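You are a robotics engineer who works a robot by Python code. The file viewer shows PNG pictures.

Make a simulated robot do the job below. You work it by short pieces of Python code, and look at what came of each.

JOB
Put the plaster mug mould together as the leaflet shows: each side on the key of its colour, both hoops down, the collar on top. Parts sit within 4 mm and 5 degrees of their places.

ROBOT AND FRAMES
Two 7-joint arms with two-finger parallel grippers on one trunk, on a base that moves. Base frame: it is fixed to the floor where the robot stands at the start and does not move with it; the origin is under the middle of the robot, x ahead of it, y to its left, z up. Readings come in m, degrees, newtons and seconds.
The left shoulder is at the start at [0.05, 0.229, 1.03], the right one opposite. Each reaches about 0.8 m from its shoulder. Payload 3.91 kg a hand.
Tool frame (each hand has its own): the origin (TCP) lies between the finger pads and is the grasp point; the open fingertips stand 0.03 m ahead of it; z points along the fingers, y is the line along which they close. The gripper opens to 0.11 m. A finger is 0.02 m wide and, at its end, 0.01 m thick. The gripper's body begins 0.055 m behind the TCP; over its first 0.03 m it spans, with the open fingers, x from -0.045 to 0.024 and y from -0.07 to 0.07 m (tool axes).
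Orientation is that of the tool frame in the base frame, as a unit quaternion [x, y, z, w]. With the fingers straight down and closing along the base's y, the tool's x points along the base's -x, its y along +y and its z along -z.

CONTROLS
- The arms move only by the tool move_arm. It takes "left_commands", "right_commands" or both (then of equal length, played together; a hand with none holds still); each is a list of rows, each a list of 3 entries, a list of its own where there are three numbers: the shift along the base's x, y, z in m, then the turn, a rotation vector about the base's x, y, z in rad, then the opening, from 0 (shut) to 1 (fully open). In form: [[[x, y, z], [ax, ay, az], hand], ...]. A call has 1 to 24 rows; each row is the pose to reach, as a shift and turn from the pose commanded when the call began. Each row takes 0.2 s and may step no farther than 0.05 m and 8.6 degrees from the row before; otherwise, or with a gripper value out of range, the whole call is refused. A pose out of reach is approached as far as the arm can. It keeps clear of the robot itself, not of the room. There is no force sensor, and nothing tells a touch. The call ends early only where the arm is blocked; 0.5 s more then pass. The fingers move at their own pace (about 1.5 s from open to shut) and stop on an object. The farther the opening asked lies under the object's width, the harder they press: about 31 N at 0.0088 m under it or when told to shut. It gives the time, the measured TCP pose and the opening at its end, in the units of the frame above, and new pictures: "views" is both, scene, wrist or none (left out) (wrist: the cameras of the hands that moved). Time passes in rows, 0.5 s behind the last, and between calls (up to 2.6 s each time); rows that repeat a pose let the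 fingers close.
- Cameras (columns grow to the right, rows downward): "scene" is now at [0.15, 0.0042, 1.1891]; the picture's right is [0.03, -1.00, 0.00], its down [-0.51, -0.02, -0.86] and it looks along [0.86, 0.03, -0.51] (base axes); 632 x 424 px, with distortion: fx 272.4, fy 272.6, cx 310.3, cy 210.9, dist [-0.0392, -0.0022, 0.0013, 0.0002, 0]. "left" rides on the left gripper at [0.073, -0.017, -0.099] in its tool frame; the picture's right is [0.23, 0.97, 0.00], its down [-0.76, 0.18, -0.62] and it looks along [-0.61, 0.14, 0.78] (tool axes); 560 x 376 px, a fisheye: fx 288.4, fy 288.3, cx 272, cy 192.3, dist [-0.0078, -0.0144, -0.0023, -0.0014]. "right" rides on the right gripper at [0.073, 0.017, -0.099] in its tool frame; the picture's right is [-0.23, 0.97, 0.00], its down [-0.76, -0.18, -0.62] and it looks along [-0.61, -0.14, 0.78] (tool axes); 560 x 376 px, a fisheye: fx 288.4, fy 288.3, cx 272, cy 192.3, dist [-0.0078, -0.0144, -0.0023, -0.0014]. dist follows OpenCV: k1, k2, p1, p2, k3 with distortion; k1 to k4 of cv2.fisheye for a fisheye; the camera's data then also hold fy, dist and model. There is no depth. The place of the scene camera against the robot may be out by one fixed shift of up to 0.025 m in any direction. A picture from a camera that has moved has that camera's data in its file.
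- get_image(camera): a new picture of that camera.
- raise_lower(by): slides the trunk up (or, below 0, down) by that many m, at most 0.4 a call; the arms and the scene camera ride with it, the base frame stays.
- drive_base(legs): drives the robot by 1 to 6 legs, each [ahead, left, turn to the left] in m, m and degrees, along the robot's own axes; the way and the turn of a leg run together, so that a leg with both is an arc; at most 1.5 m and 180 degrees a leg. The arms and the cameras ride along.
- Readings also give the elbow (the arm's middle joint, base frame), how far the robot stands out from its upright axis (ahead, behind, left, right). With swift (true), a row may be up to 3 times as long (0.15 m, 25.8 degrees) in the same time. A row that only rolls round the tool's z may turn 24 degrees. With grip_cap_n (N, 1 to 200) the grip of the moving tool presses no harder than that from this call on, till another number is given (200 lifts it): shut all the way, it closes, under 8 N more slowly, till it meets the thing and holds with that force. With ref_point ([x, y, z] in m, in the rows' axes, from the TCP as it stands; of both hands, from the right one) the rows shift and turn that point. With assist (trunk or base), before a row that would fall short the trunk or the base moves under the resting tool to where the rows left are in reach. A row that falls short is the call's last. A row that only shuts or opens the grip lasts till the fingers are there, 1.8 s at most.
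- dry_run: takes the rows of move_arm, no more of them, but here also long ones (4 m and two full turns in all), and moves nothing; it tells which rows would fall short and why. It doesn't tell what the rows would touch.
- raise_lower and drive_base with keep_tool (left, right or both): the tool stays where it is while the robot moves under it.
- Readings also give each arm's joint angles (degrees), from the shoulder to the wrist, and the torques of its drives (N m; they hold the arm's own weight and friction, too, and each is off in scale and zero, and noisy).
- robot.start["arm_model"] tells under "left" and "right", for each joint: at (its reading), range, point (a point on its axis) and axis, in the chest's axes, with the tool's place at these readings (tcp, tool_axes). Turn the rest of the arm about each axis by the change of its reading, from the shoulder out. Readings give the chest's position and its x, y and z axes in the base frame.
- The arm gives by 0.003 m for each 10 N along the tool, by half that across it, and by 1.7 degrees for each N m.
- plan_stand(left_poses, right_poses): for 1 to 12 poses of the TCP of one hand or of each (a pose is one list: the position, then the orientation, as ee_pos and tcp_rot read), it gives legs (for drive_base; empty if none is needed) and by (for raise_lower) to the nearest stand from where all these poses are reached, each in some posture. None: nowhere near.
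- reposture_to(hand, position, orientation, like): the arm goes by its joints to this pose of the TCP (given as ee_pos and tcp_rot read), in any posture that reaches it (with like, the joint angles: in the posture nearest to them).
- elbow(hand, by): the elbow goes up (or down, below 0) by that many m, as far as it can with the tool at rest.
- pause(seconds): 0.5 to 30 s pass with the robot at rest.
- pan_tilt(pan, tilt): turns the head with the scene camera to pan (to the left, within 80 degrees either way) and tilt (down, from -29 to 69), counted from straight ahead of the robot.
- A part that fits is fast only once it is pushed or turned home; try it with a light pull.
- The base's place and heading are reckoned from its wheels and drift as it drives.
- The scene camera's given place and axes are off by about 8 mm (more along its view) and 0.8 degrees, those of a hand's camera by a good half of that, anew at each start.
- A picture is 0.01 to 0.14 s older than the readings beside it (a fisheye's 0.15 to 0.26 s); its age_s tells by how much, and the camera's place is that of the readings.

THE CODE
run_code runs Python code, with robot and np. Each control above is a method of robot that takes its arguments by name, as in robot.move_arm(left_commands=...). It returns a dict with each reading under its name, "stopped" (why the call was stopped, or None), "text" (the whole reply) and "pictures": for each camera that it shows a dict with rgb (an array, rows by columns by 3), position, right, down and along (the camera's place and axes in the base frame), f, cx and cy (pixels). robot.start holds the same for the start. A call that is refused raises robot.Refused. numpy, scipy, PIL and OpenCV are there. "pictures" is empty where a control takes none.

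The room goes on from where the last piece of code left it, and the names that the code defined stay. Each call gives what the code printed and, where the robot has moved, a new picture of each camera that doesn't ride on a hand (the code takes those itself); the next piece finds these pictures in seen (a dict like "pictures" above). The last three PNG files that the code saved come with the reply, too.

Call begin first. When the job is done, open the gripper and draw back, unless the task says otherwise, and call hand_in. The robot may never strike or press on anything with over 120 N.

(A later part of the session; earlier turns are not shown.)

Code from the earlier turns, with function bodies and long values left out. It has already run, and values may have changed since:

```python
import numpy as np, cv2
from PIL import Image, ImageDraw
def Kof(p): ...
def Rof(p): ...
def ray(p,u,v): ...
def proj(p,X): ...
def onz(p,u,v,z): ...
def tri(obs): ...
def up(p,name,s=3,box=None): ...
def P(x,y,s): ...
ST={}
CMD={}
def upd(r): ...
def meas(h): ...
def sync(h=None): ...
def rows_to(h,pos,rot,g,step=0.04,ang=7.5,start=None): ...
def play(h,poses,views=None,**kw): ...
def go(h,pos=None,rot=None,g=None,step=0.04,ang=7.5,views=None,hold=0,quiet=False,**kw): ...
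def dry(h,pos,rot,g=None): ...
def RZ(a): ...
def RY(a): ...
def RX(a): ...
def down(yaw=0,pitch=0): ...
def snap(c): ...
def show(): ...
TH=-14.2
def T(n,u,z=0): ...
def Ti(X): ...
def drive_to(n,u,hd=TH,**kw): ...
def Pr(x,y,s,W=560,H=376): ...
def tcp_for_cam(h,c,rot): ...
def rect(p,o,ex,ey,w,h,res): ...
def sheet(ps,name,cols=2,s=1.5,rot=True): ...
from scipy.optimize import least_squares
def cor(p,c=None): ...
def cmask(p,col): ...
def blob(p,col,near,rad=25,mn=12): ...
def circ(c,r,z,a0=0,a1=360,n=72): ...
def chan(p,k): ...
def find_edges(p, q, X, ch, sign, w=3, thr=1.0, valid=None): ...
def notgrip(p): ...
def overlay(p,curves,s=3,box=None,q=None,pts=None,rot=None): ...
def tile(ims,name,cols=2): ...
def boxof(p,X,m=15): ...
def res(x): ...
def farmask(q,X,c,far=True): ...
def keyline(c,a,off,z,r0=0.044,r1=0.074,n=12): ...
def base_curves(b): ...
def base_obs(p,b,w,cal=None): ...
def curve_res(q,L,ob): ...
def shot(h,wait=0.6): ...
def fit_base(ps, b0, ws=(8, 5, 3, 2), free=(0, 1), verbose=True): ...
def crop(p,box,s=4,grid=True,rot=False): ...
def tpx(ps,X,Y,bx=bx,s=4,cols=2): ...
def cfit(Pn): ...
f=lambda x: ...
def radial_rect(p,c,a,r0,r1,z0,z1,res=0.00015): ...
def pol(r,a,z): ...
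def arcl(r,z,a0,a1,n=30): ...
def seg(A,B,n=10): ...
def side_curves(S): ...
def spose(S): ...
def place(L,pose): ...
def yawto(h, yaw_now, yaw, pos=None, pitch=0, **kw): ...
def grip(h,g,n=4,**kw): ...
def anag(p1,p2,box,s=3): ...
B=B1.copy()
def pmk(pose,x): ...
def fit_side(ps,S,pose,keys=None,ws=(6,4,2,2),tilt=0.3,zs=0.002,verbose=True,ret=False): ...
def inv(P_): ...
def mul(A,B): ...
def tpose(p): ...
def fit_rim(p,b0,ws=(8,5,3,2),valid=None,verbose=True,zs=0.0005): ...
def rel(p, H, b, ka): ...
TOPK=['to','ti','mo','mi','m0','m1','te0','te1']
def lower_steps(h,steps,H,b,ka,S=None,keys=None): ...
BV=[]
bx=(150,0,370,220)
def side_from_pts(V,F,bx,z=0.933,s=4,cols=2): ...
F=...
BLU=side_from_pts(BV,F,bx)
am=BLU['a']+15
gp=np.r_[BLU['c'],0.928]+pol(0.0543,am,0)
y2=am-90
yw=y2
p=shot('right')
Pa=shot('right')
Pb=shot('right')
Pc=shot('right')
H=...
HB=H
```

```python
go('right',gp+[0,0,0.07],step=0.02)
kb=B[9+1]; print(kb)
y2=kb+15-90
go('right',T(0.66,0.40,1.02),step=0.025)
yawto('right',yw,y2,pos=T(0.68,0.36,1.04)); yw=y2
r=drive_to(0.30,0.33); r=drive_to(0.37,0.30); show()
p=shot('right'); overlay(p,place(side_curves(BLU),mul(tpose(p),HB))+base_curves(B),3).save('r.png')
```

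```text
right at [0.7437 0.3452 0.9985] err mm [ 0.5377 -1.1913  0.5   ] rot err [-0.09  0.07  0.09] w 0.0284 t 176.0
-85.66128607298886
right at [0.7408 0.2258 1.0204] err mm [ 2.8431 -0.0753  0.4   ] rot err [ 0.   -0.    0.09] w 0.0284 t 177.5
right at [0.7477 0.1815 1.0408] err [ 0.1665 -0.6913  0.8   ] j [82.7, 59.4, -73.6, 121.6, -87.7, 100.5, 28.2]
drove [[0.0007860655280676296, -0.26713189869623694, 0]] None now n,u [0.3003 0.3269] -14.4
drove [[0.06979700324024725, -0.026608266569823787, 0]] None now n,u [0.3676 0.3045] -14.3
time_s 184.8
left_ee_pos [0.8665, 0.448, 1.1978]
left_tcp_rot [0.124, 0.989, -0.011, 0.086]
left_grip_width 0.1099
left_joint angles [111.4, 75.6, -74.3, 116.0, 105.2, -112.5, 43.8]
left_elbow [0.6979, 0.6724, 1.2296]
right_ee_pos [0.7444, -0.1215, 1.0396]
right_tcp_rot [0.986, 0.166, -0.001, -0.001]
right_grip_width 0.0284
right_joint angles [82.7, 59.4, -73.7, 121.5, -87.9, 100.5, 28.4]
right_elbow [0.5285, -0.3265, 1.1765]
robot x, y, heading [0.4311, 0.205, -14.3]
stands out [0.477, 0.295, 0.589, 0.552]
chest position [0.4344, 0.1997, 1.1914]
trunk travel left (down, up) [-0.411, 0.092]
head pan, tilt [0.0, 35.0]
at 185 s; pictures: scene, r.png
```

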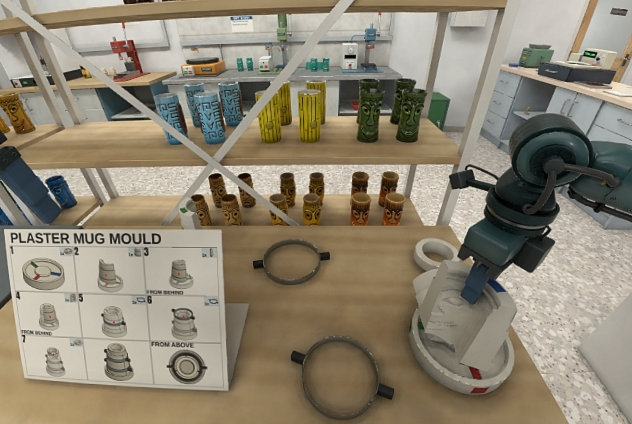

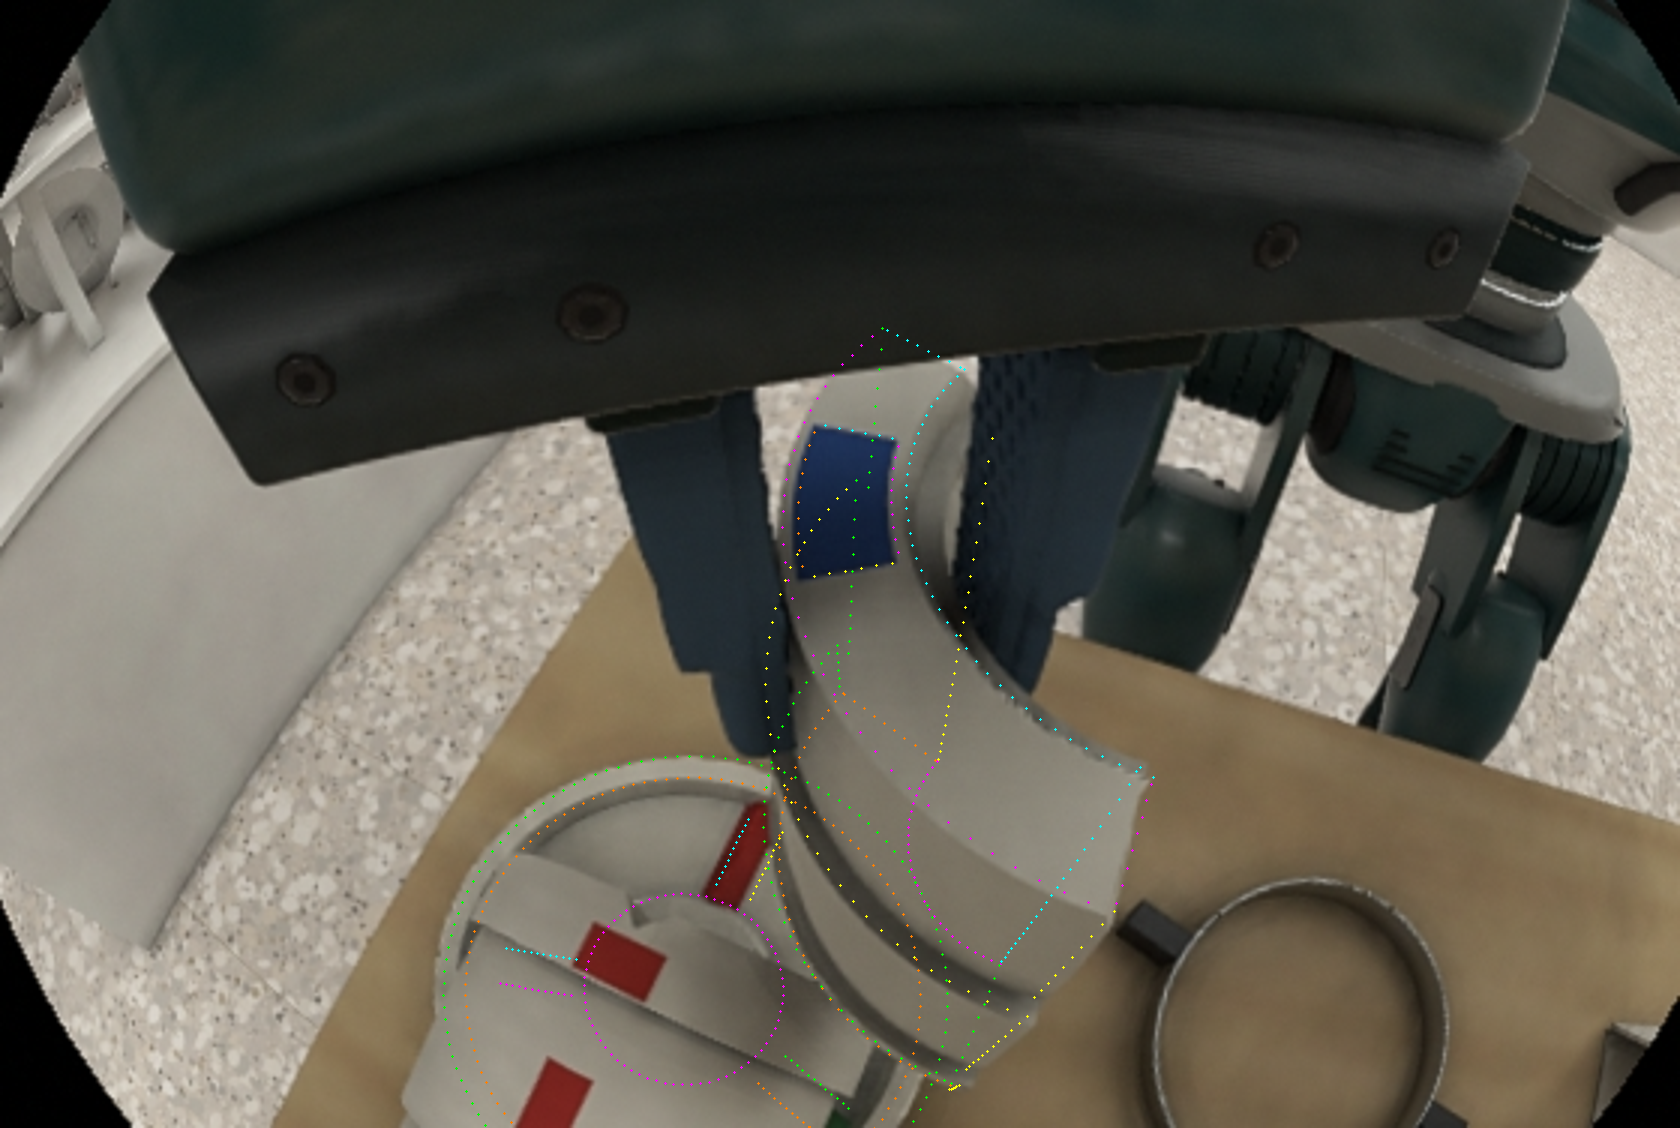

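```python
go('right',CMD['right'][0]+[0,0,0.07],step=0.015)
p1=shot('right')
go('right',T(0.80,0.22,1.11),step=0.025)
p2=shot('right'); Se=shot('scene',0)
up(Se,'s.png',5,(340,200,600,424)); sheet([p1,p2],'r.png')
```

```text
right at [ 0.7435 -0.1218  1.1085] err mm [-0.9 -0.3 -1.1] rot err [0. 0. 0.] w 0.0284 t 186.8
right at [0.8296 0.016  1.11  ] err mm [ 0.0761 -1.0321  0.    ] rot err [ 0.02 -0.11 -0.  ] w 0.0284 t 189.3
at 190 s; pictures: scene, s.png, r.png
```

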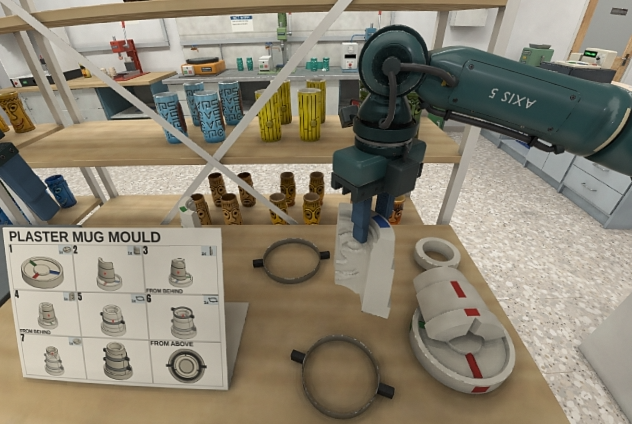

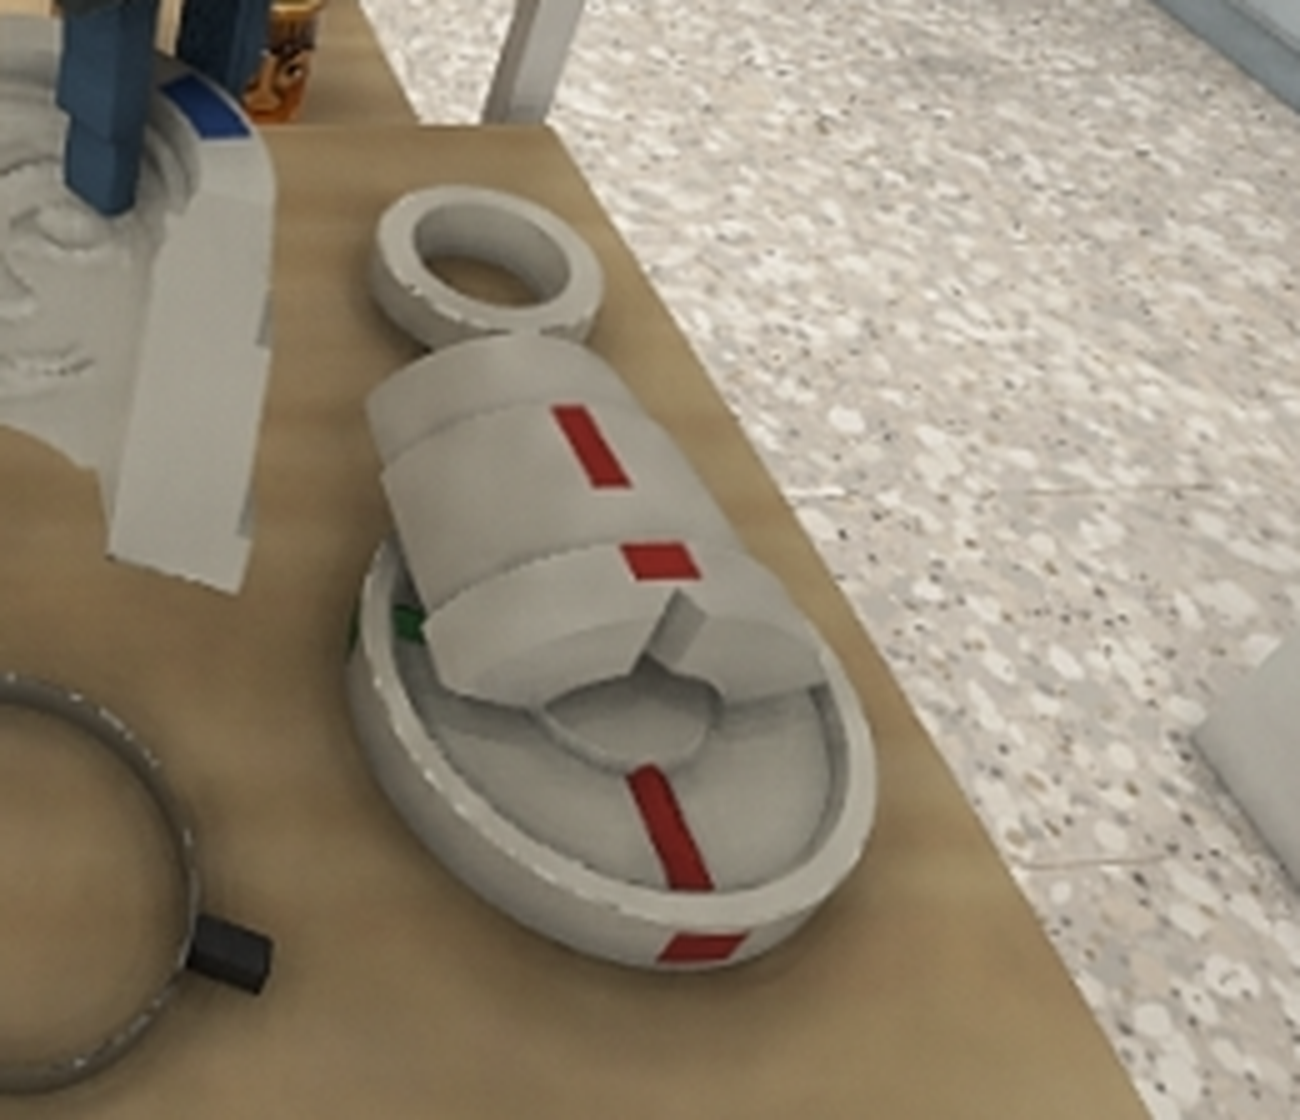

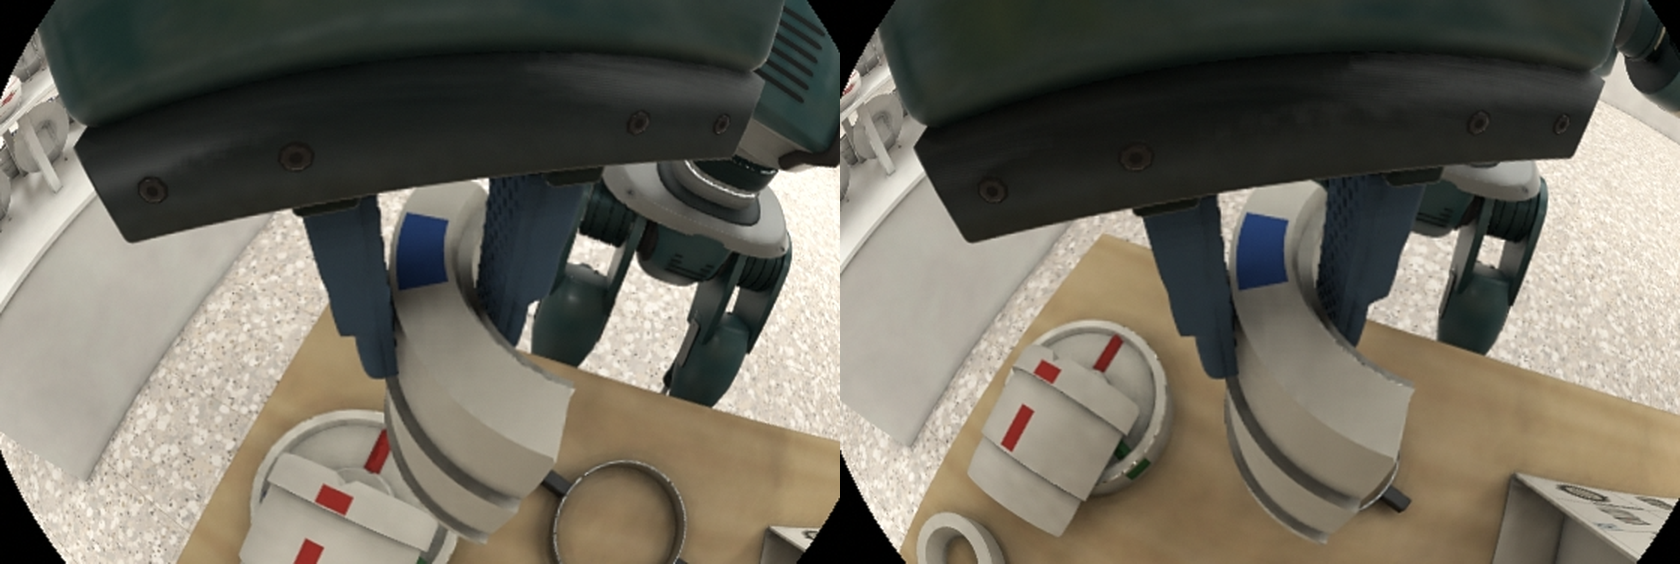

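```python
Se=shot('scene',0)
for nm,(u,v,z) in dict(hN_lug1=(297,356,.80),hN_lug2=(386,391,.80),hN_far=(340,335,.80),hF_near=(290,283,.79),hF_lug=(326,255,.8),red_top=(430,275,.85),collar=(437,250,.82)).items(): print(nm,Ti(onz(Se,u,v,z)))
go('right',T(0.93,0.16,1.10),step=0.025)
p=shot('right'); P_=mul(tpose(p),HB); P0=(np.r_[P_[0][:2],0.933],P_[1]); L=side_curves(BLU)
print(Ti(np.vstack(place([L['fo'],L['fi']],P0))).min(0),Ti(np.vstack(place([L['fo'],L['fi']],P0))).max(0))
ps_=fit_side([p],BLU,P_,keys=TOPK,tilt=1.0)
Se=shot('scene',0)
tile([overlay(Se,place([L['fo'],L['fi']],P0),3,(230,150,540,424)),anag(Pc,p,(130,0,420,280))],'r.png')
```

```text
hN_lug1 [0.788  0.3261 0.8   ]
hN_lug2 [0.7238 0.1648 0.8   ]
hN_far [0.8319 0.2377 0.8   ]
hF_near [0.9788 0.3512 0.79  ]
hF_lug [1.0692 0.2555 0.8   ]
red_top [0.9501 0.0184 0.85  ]
collar [ 1.0665 -0.0511  0.82  ]
right at [ 0.9403 -0.0739  1.1004] err mm [-0.5334 -0.8754  0.4   ] rot err [0. 0. 0.] w 0.0284 t 192.2
[0.8725 0.1258 0.7827] [0.9784 0.2031 0.783 ]
side d mm [ 1.4642 -0.532   2.3707] deg [ 1.82 -0.64 -0.6 ] n 92 med 0.27
at 193 s; pictures: scene, r.png
```

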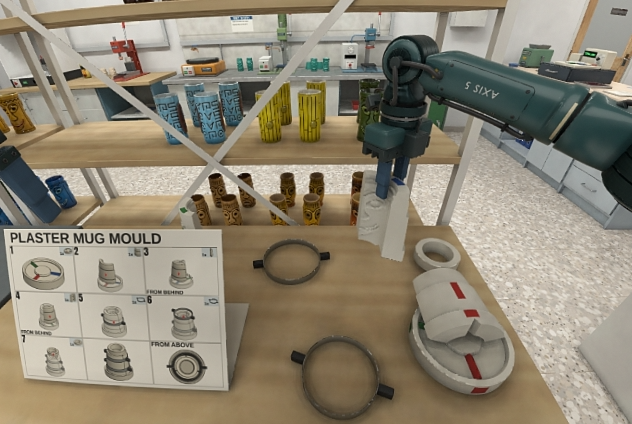

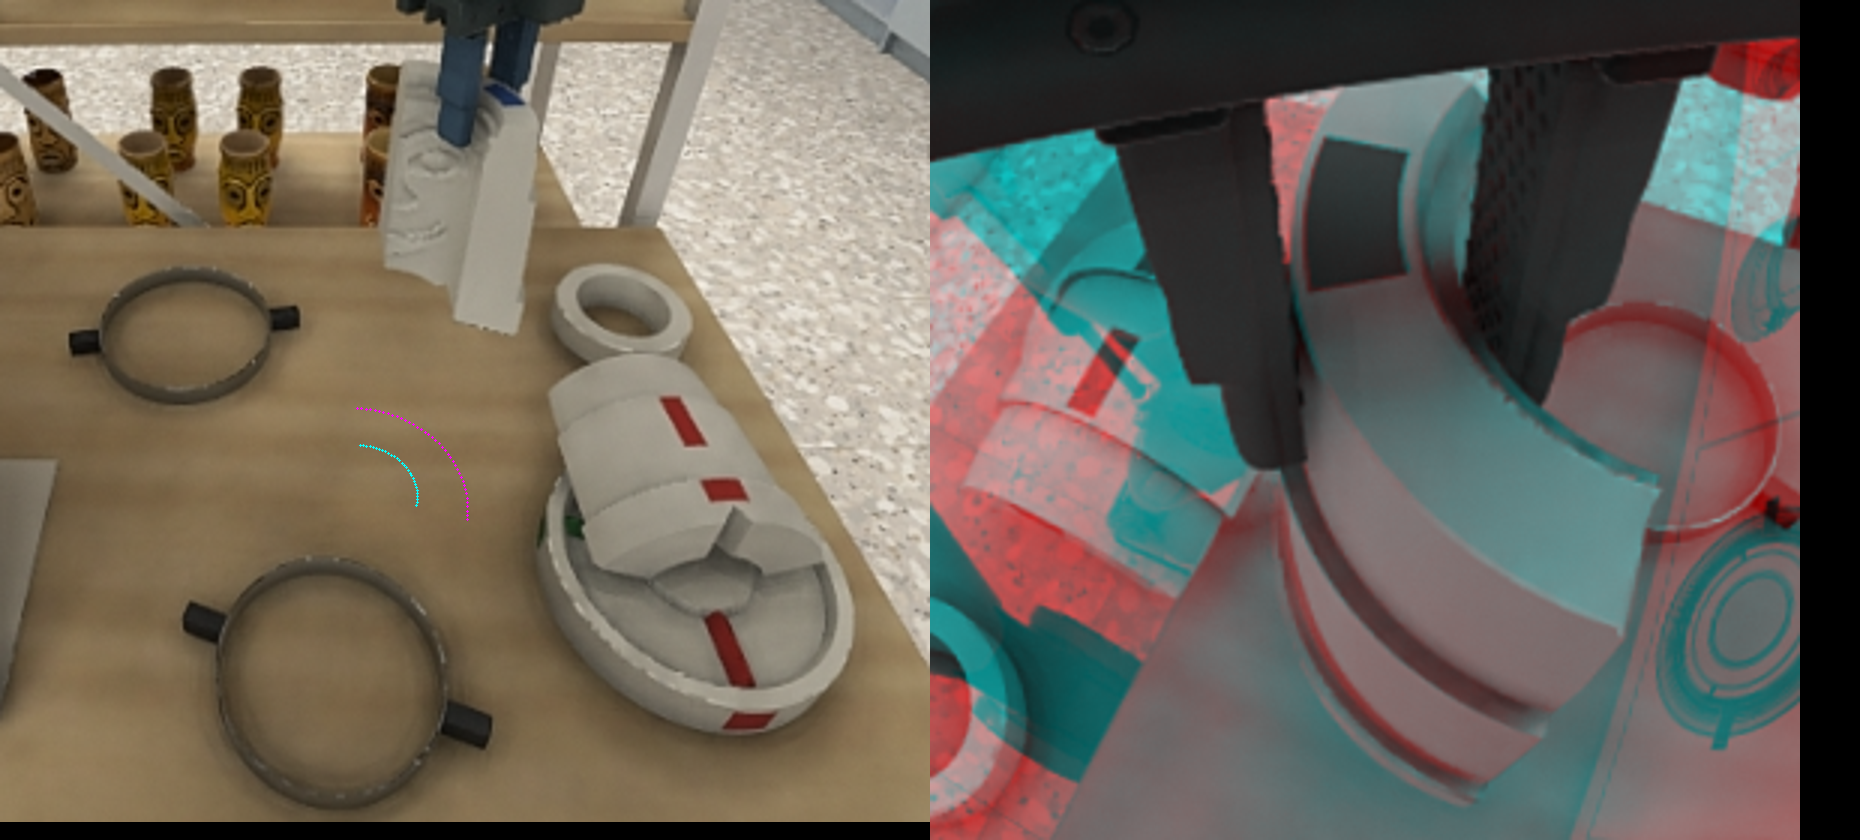

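```python
go('right',T(0.94,0.20,1.05),step=0.025)
go('right',T(0.94,0.20,0.945),step=0.02)
for z in(0.935,0.931,0.928,0.926):
    go('right',T(0.94,0.20,z),step=0.005); print(ST['right_joint torques'])
go('right',T(0.94,0.20,0.9275),step=0.005)
grip('right',0.033/0.11,4); grip('right',0.040/0.11,3); grip('right',0.058/0.11,3)
p=shot('right')
P_=mul(tpose(p),HB); e=P_[1].apply([1,0,0]); BLU.update(c=P_[0][:2].copy(),a=np.degrees(np.arctan2(e[1],e[0])))
ps_=fit_side([p],BLU,spose(BLU),keys=TOPK,tilt=0.01); e=ps_[1].apply([1,0,0]); BLU.update(c=ps_[0][:2].copy(),a=np.degrees(np.arctan2(e[1],e[0]))); print(BLU)
go('right',T(0.94,0.20,1.03),step=0.02)
p=shot('right'); overlay(p,place(side_curves(BLU),spose(BLU)),2.5).save('r.png')
```

```text
right at [ 0.9613 -0.0363  1.0517] err mm [0.9599 0.3999 1.7   ] rot err [0. 0. 0.] w 0.0284 t 194.0
right at [ 0.9604 -0.0372  0.9458] err mm [ 0.0599 -0.5001  0.8   ] rot err [ 0.02 -0.11 -0.  ] w 0.0284 t 195.6
right at [ 0.9598 -0.0367  0.9372] err mm [-0.5401 -0.0001  2.2   ] rot err [0. 0. 0.] w 0.0284 t 196.3
[16.9, 0.12, 10.21, -0.18, 0.04, -0.16, 0.08]
right at [ 0.9605 -0.0374  0.9319] err mm [ 0.1599 -0.7001  0.9   ] rot err [0. 0. 0.] w 0.0284 t 196.9
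[16.85, 0.12, 9.74, -0.19, 0.03, -0.09, 0.08]
right at [ 0.9605 -0.0364  0.9305] err mm [0.1599 0.2999 2.5   ] rot err [ 0.02 -0.11 -0.  ] w 0.0284 t 197.5
[15.98, 0.0, 9.12, -0.61, 0.0, -0.12, 0.0]
right at [ 0.9605 -0.0362  0.9305] err mm [0.1599 0.4999 4.5   ] rot err [ 0.02 -0.11 -0.  ] w 0.0284 t 197.9
[13.96, 0.18, 7.63, -0.62, -0.2, -0.38, 0.18]
right at [ 0.9604 -0.036   0.9304] err mm [0.0599 0.6999 2.9   ] rot err [-0.19 -0.26  0.  ] w 0.0284 t 198.2
width 0.0339
width 0.0396
width 0.0575
side d mm [-2.2305 -0.2258  1.7905] deg [-0.    0.    3.47] n 47 med 0.68
{'c': array([0.9389, 0.0136]), 'z': np.float64(0.9335303485656276), 'a': np.float64(-81.97684850449609), 'a0': -38.2, 'a1': 68.3}
right at [ 0.9589 -0.0363  1.0303] err mm [-1.4401  0.3999  0.3   ] rot err [-0.09 -0.13 -0.  ] w 0.0575 t 205.1
at 206 s; pictures: scene, r.png
```

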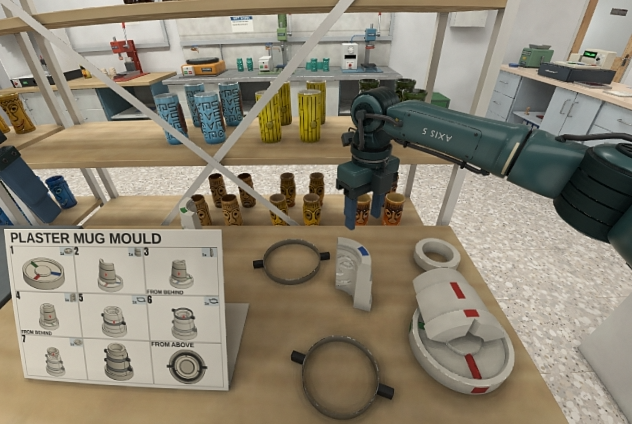

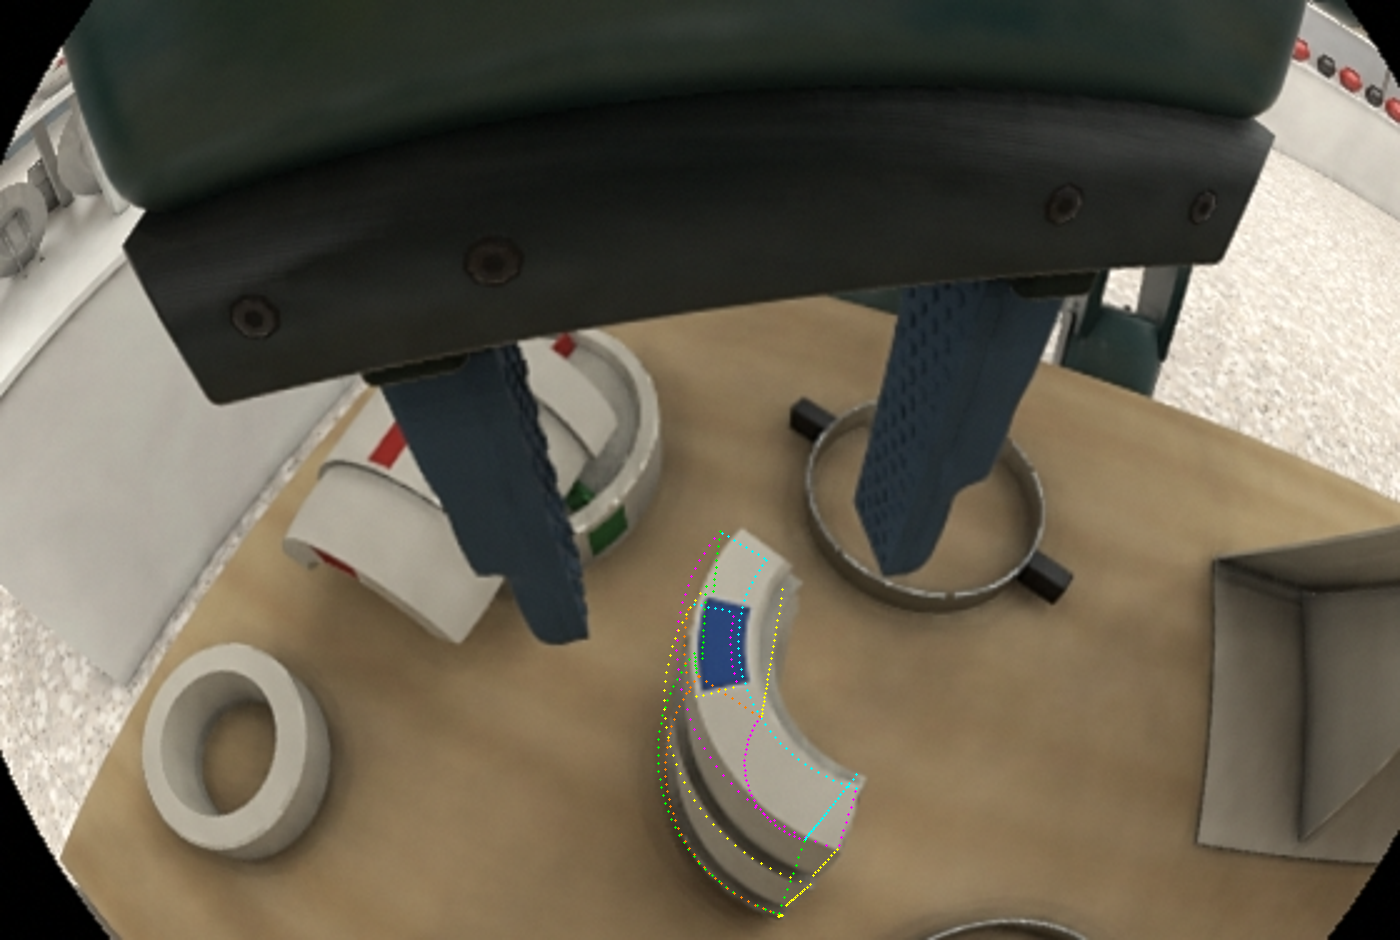

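```python
RL=[]
for n,u,z,y2 in[(0.96,0.02,1.03,TH-180),(0.98,0.0,0.96,TH-180),(0.90,0.0,0.99,TH-90),(0.82,0.01,0.99,TH)]:
    yawto('right',yw,y2,pos=T(n,u,z)); yw=y2; RL.append(shot('right'))
sheet(RL,'r.png')
go('right',T(0.72,0.12,1.10))
r=upd(robot.pan_tilt(pan=-65,tilt=35)); Sr=shot('scene',0.5)
def tgrid(p,z,ns,us,s=2.5):
    im=up(p,'tmp.png',s); d=ImageDraw.Draw(im); q=cor(p)
    for n in ns:
        for u in us:
            X=T(n,u,z)
            c=(X-q['position'])@Rof(q)
            if c[2]>0.45*np.linalg.norm(c):
                a=(proj(q,X)[0]+.5)*s; d.ellipse([a[0]-2,a[1]-2,a[0]+2,a[1]+2],fill='red'); d.text((a[0]+3,a[1]),'%.1f,%.1f'%(n,u),fill='blue')
    return im
tgrid(Sr,0,np.arange(-0.2,1.9,0.2),np.arange(-1.4,0.1,0.2)).save('s.png')
```

```text
right at [ 0.9345 -0.2174  1.0313] err [-1.0737 -1.2938  1.3   ] j [90.6, 36.2, -84.9, 62.6, -91.9, 94.8, 26.5]
right at [ 0.9492 -0.242   0.9596] err [-0.8564 -1.5988 -0.4   ] j [84.2, 33.1, -86.3, 52.5, -94.1, 87.3, 19.4]
right at [ 0.87   -0.2206  0.9904] err [-2.5008  0.1766  0.4   ] j [85.9, 49.2, -85.6, 83.0, -92.7, 91.0, -56.2]
right at [ 0.7979 -0.1923  0.9896] err [ 0.5017 -0.8424 -0.4   ] j [84.1, 59.9, -84.4, 104.6, -92.6, 91.3, -135.7]
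right at [ 0.7257 -0.0605  1.1018] err mm [-1.7375 -0.2121  1.8   ] rot err [-0.09 -0.03  0.06] w 0.0575 t 217.8
at 220 s; pictures: scene, r.png, tmp.png, s.png
```

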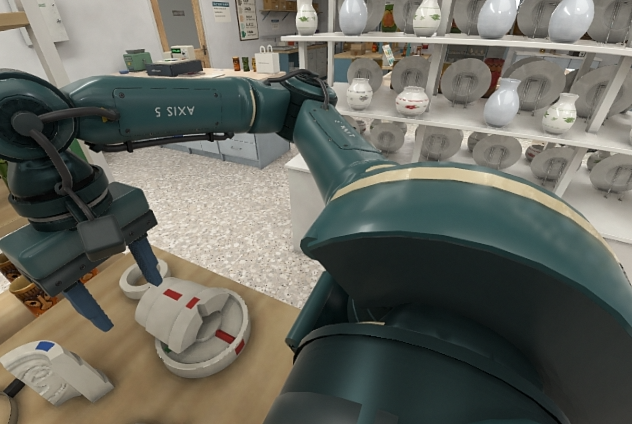

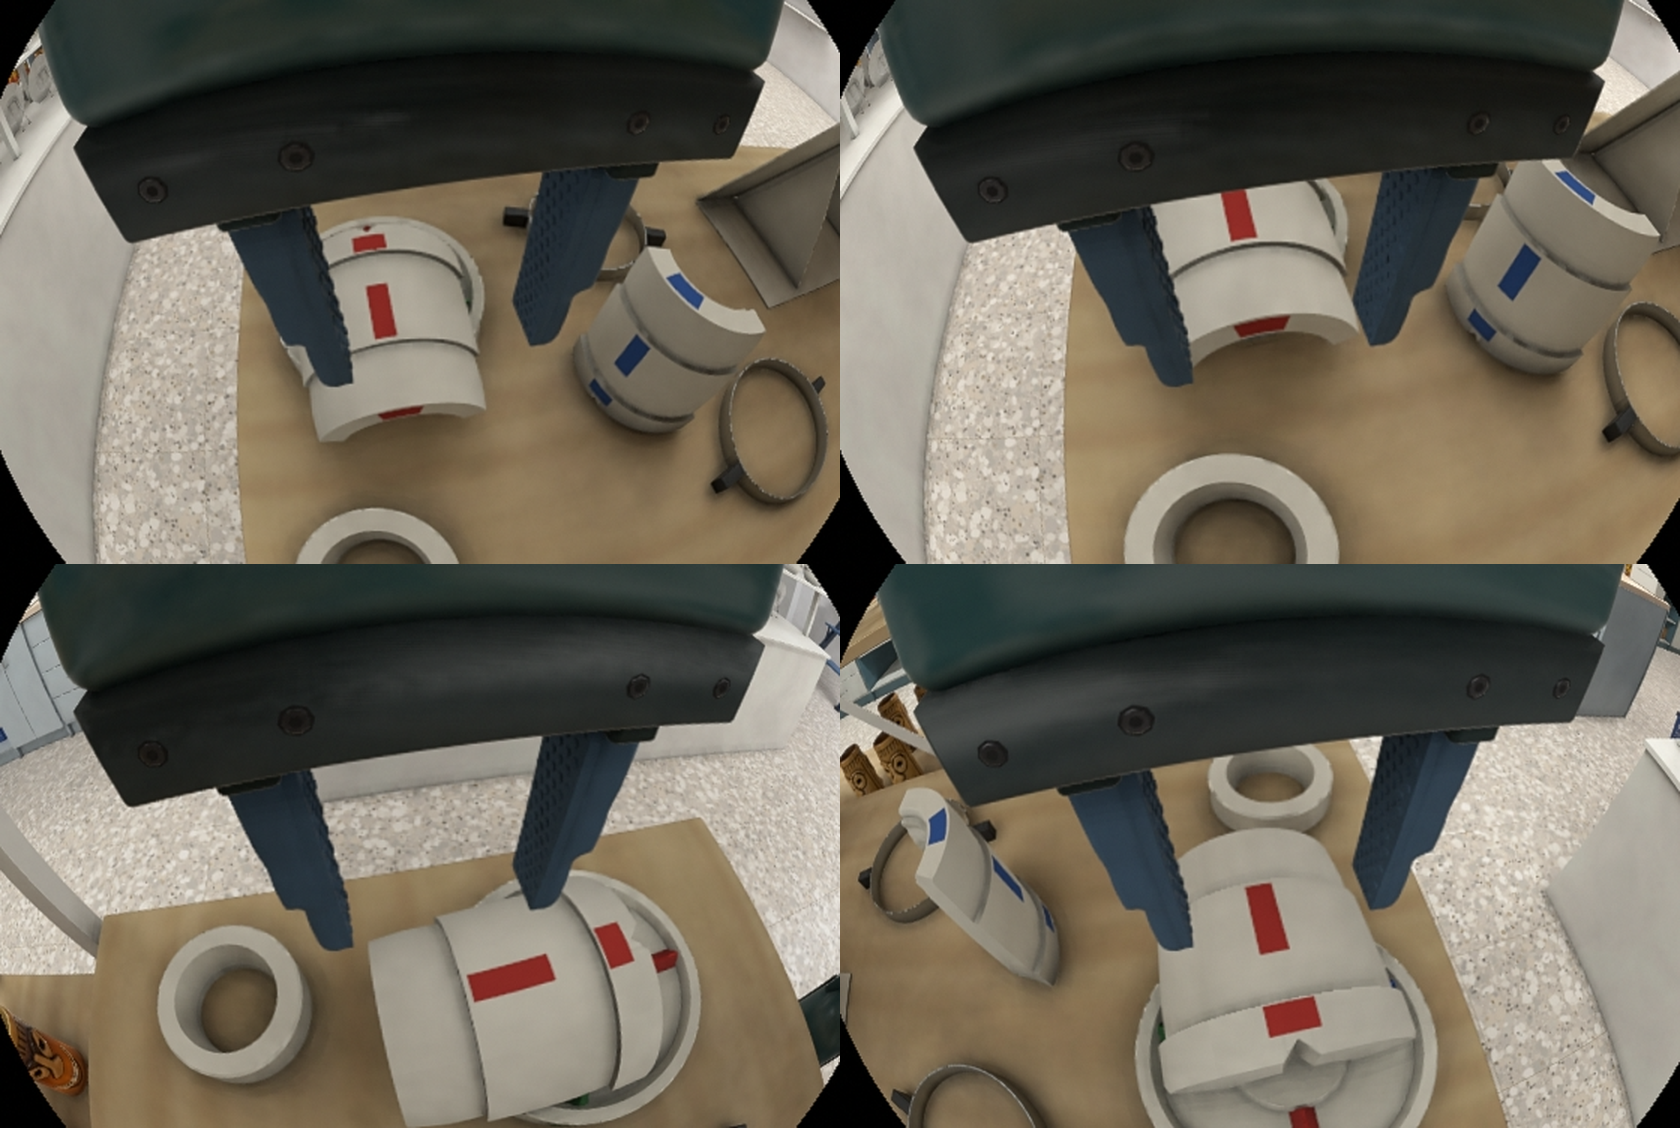

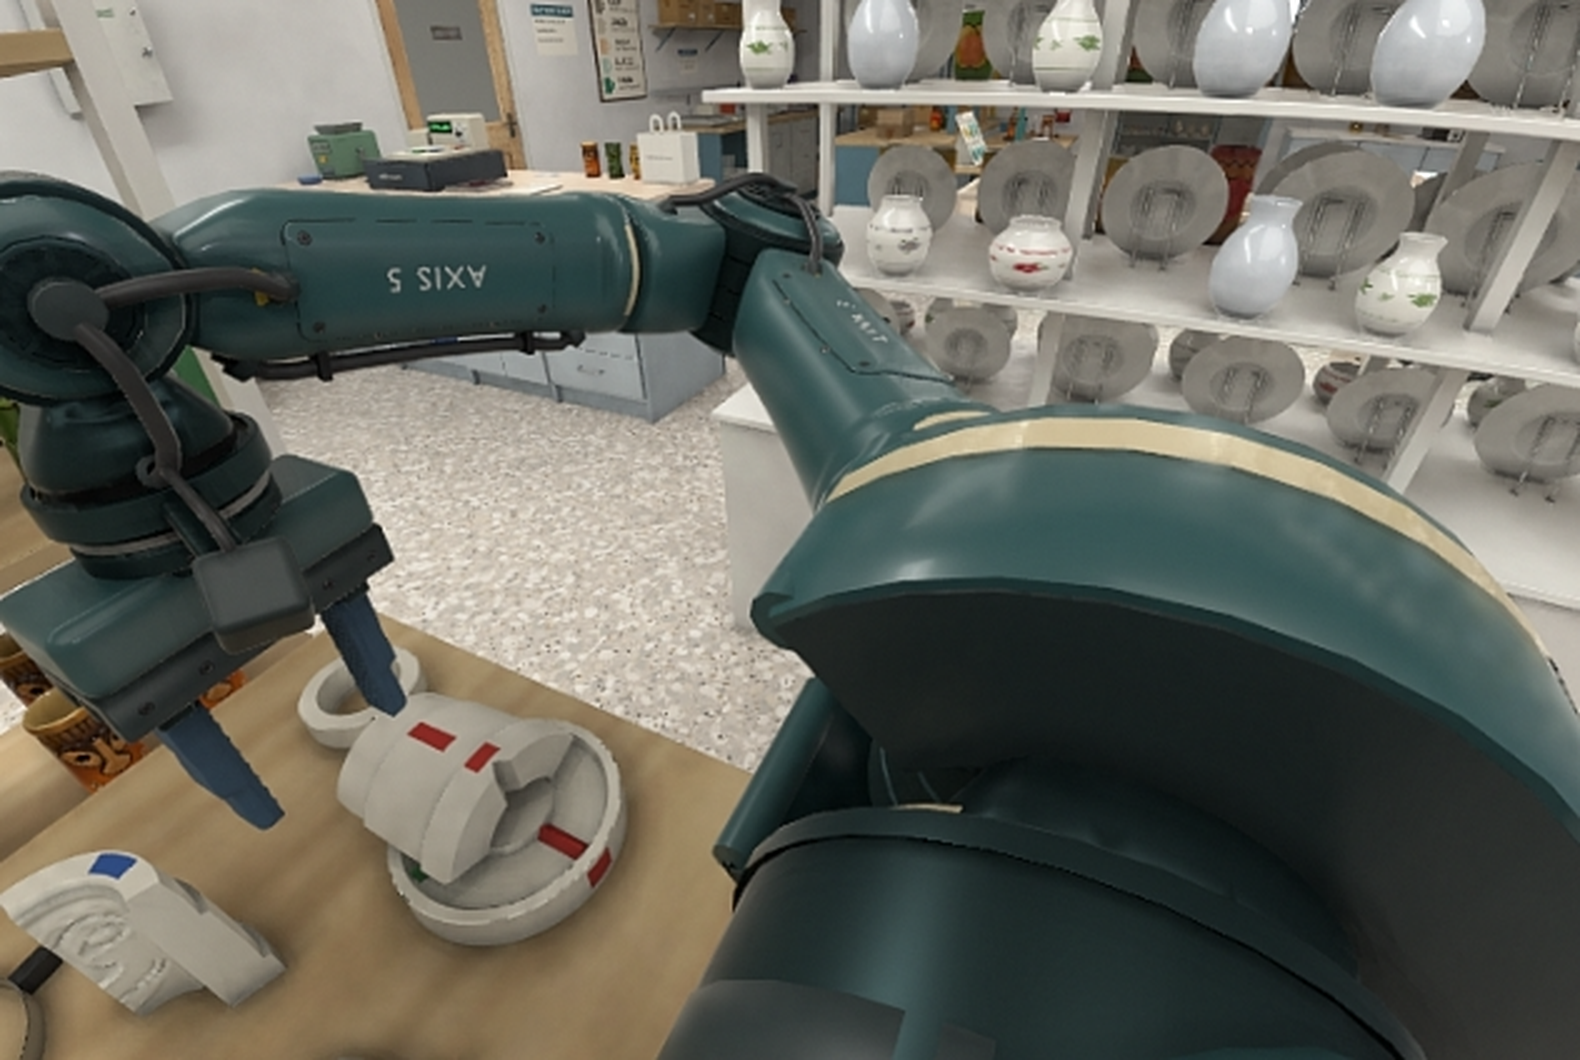

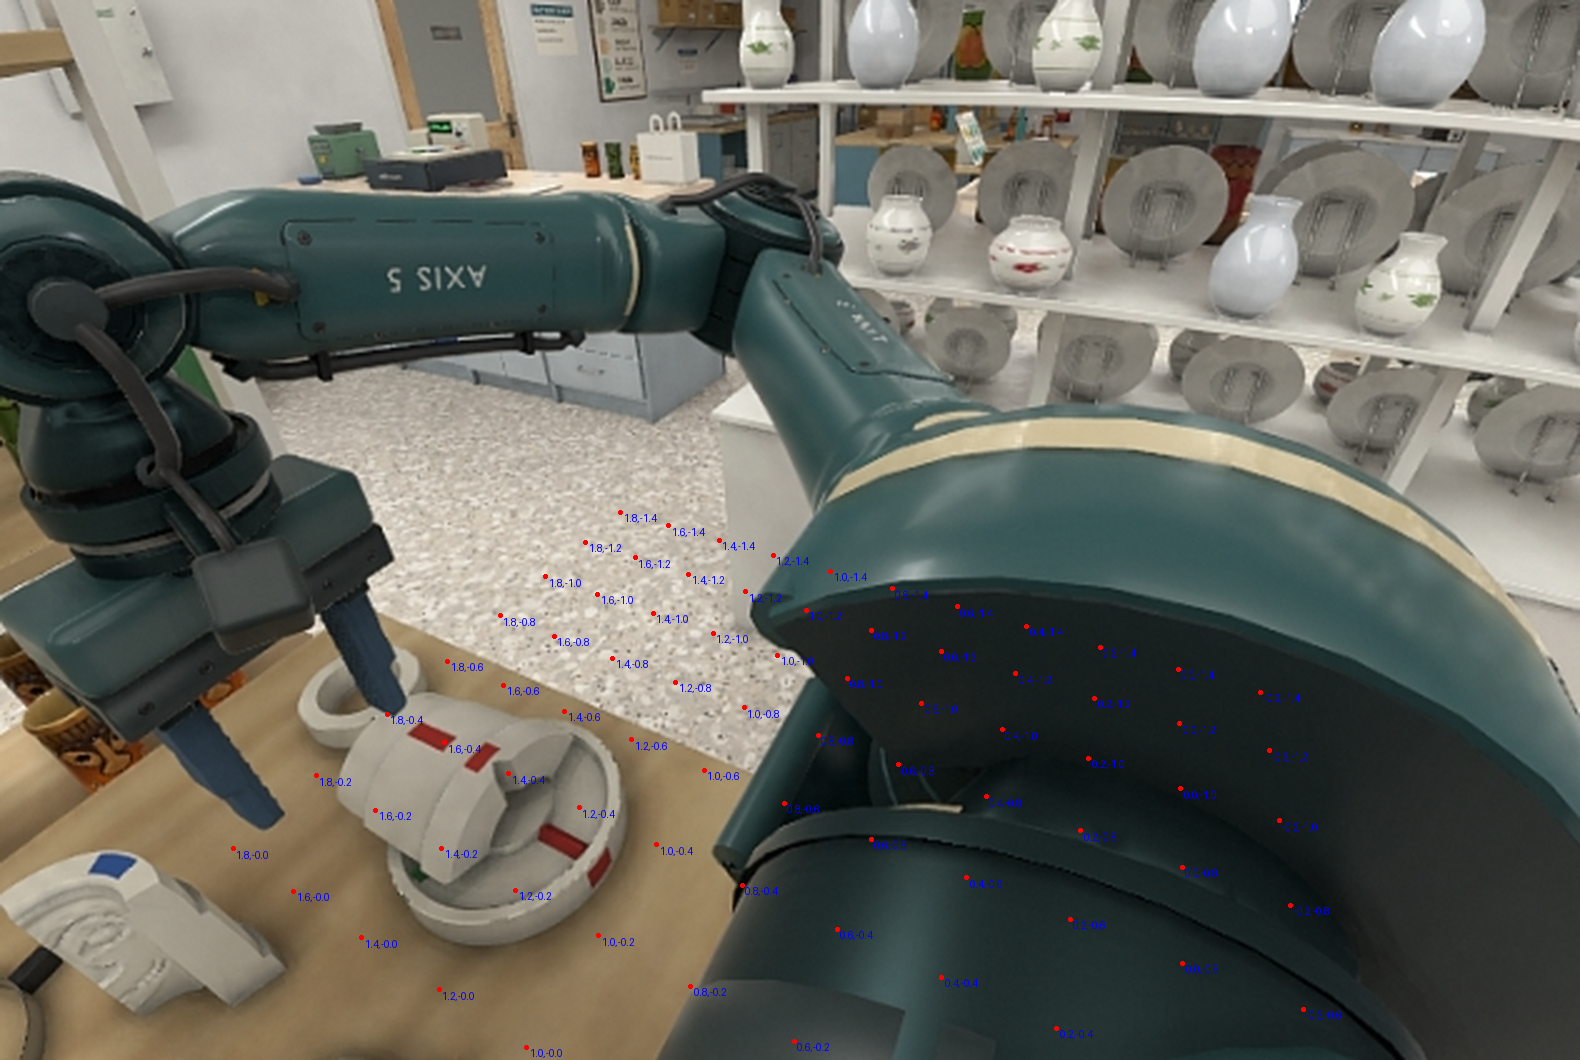

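```python
r=upd(robot.pan_tilt(pan=0,tilt=35))
bx=(100,0,400,260); tile([crop(p,bx,3) for p in RL],'r.png')
```

```text
at 222 s; pictures: scene, r.png
```

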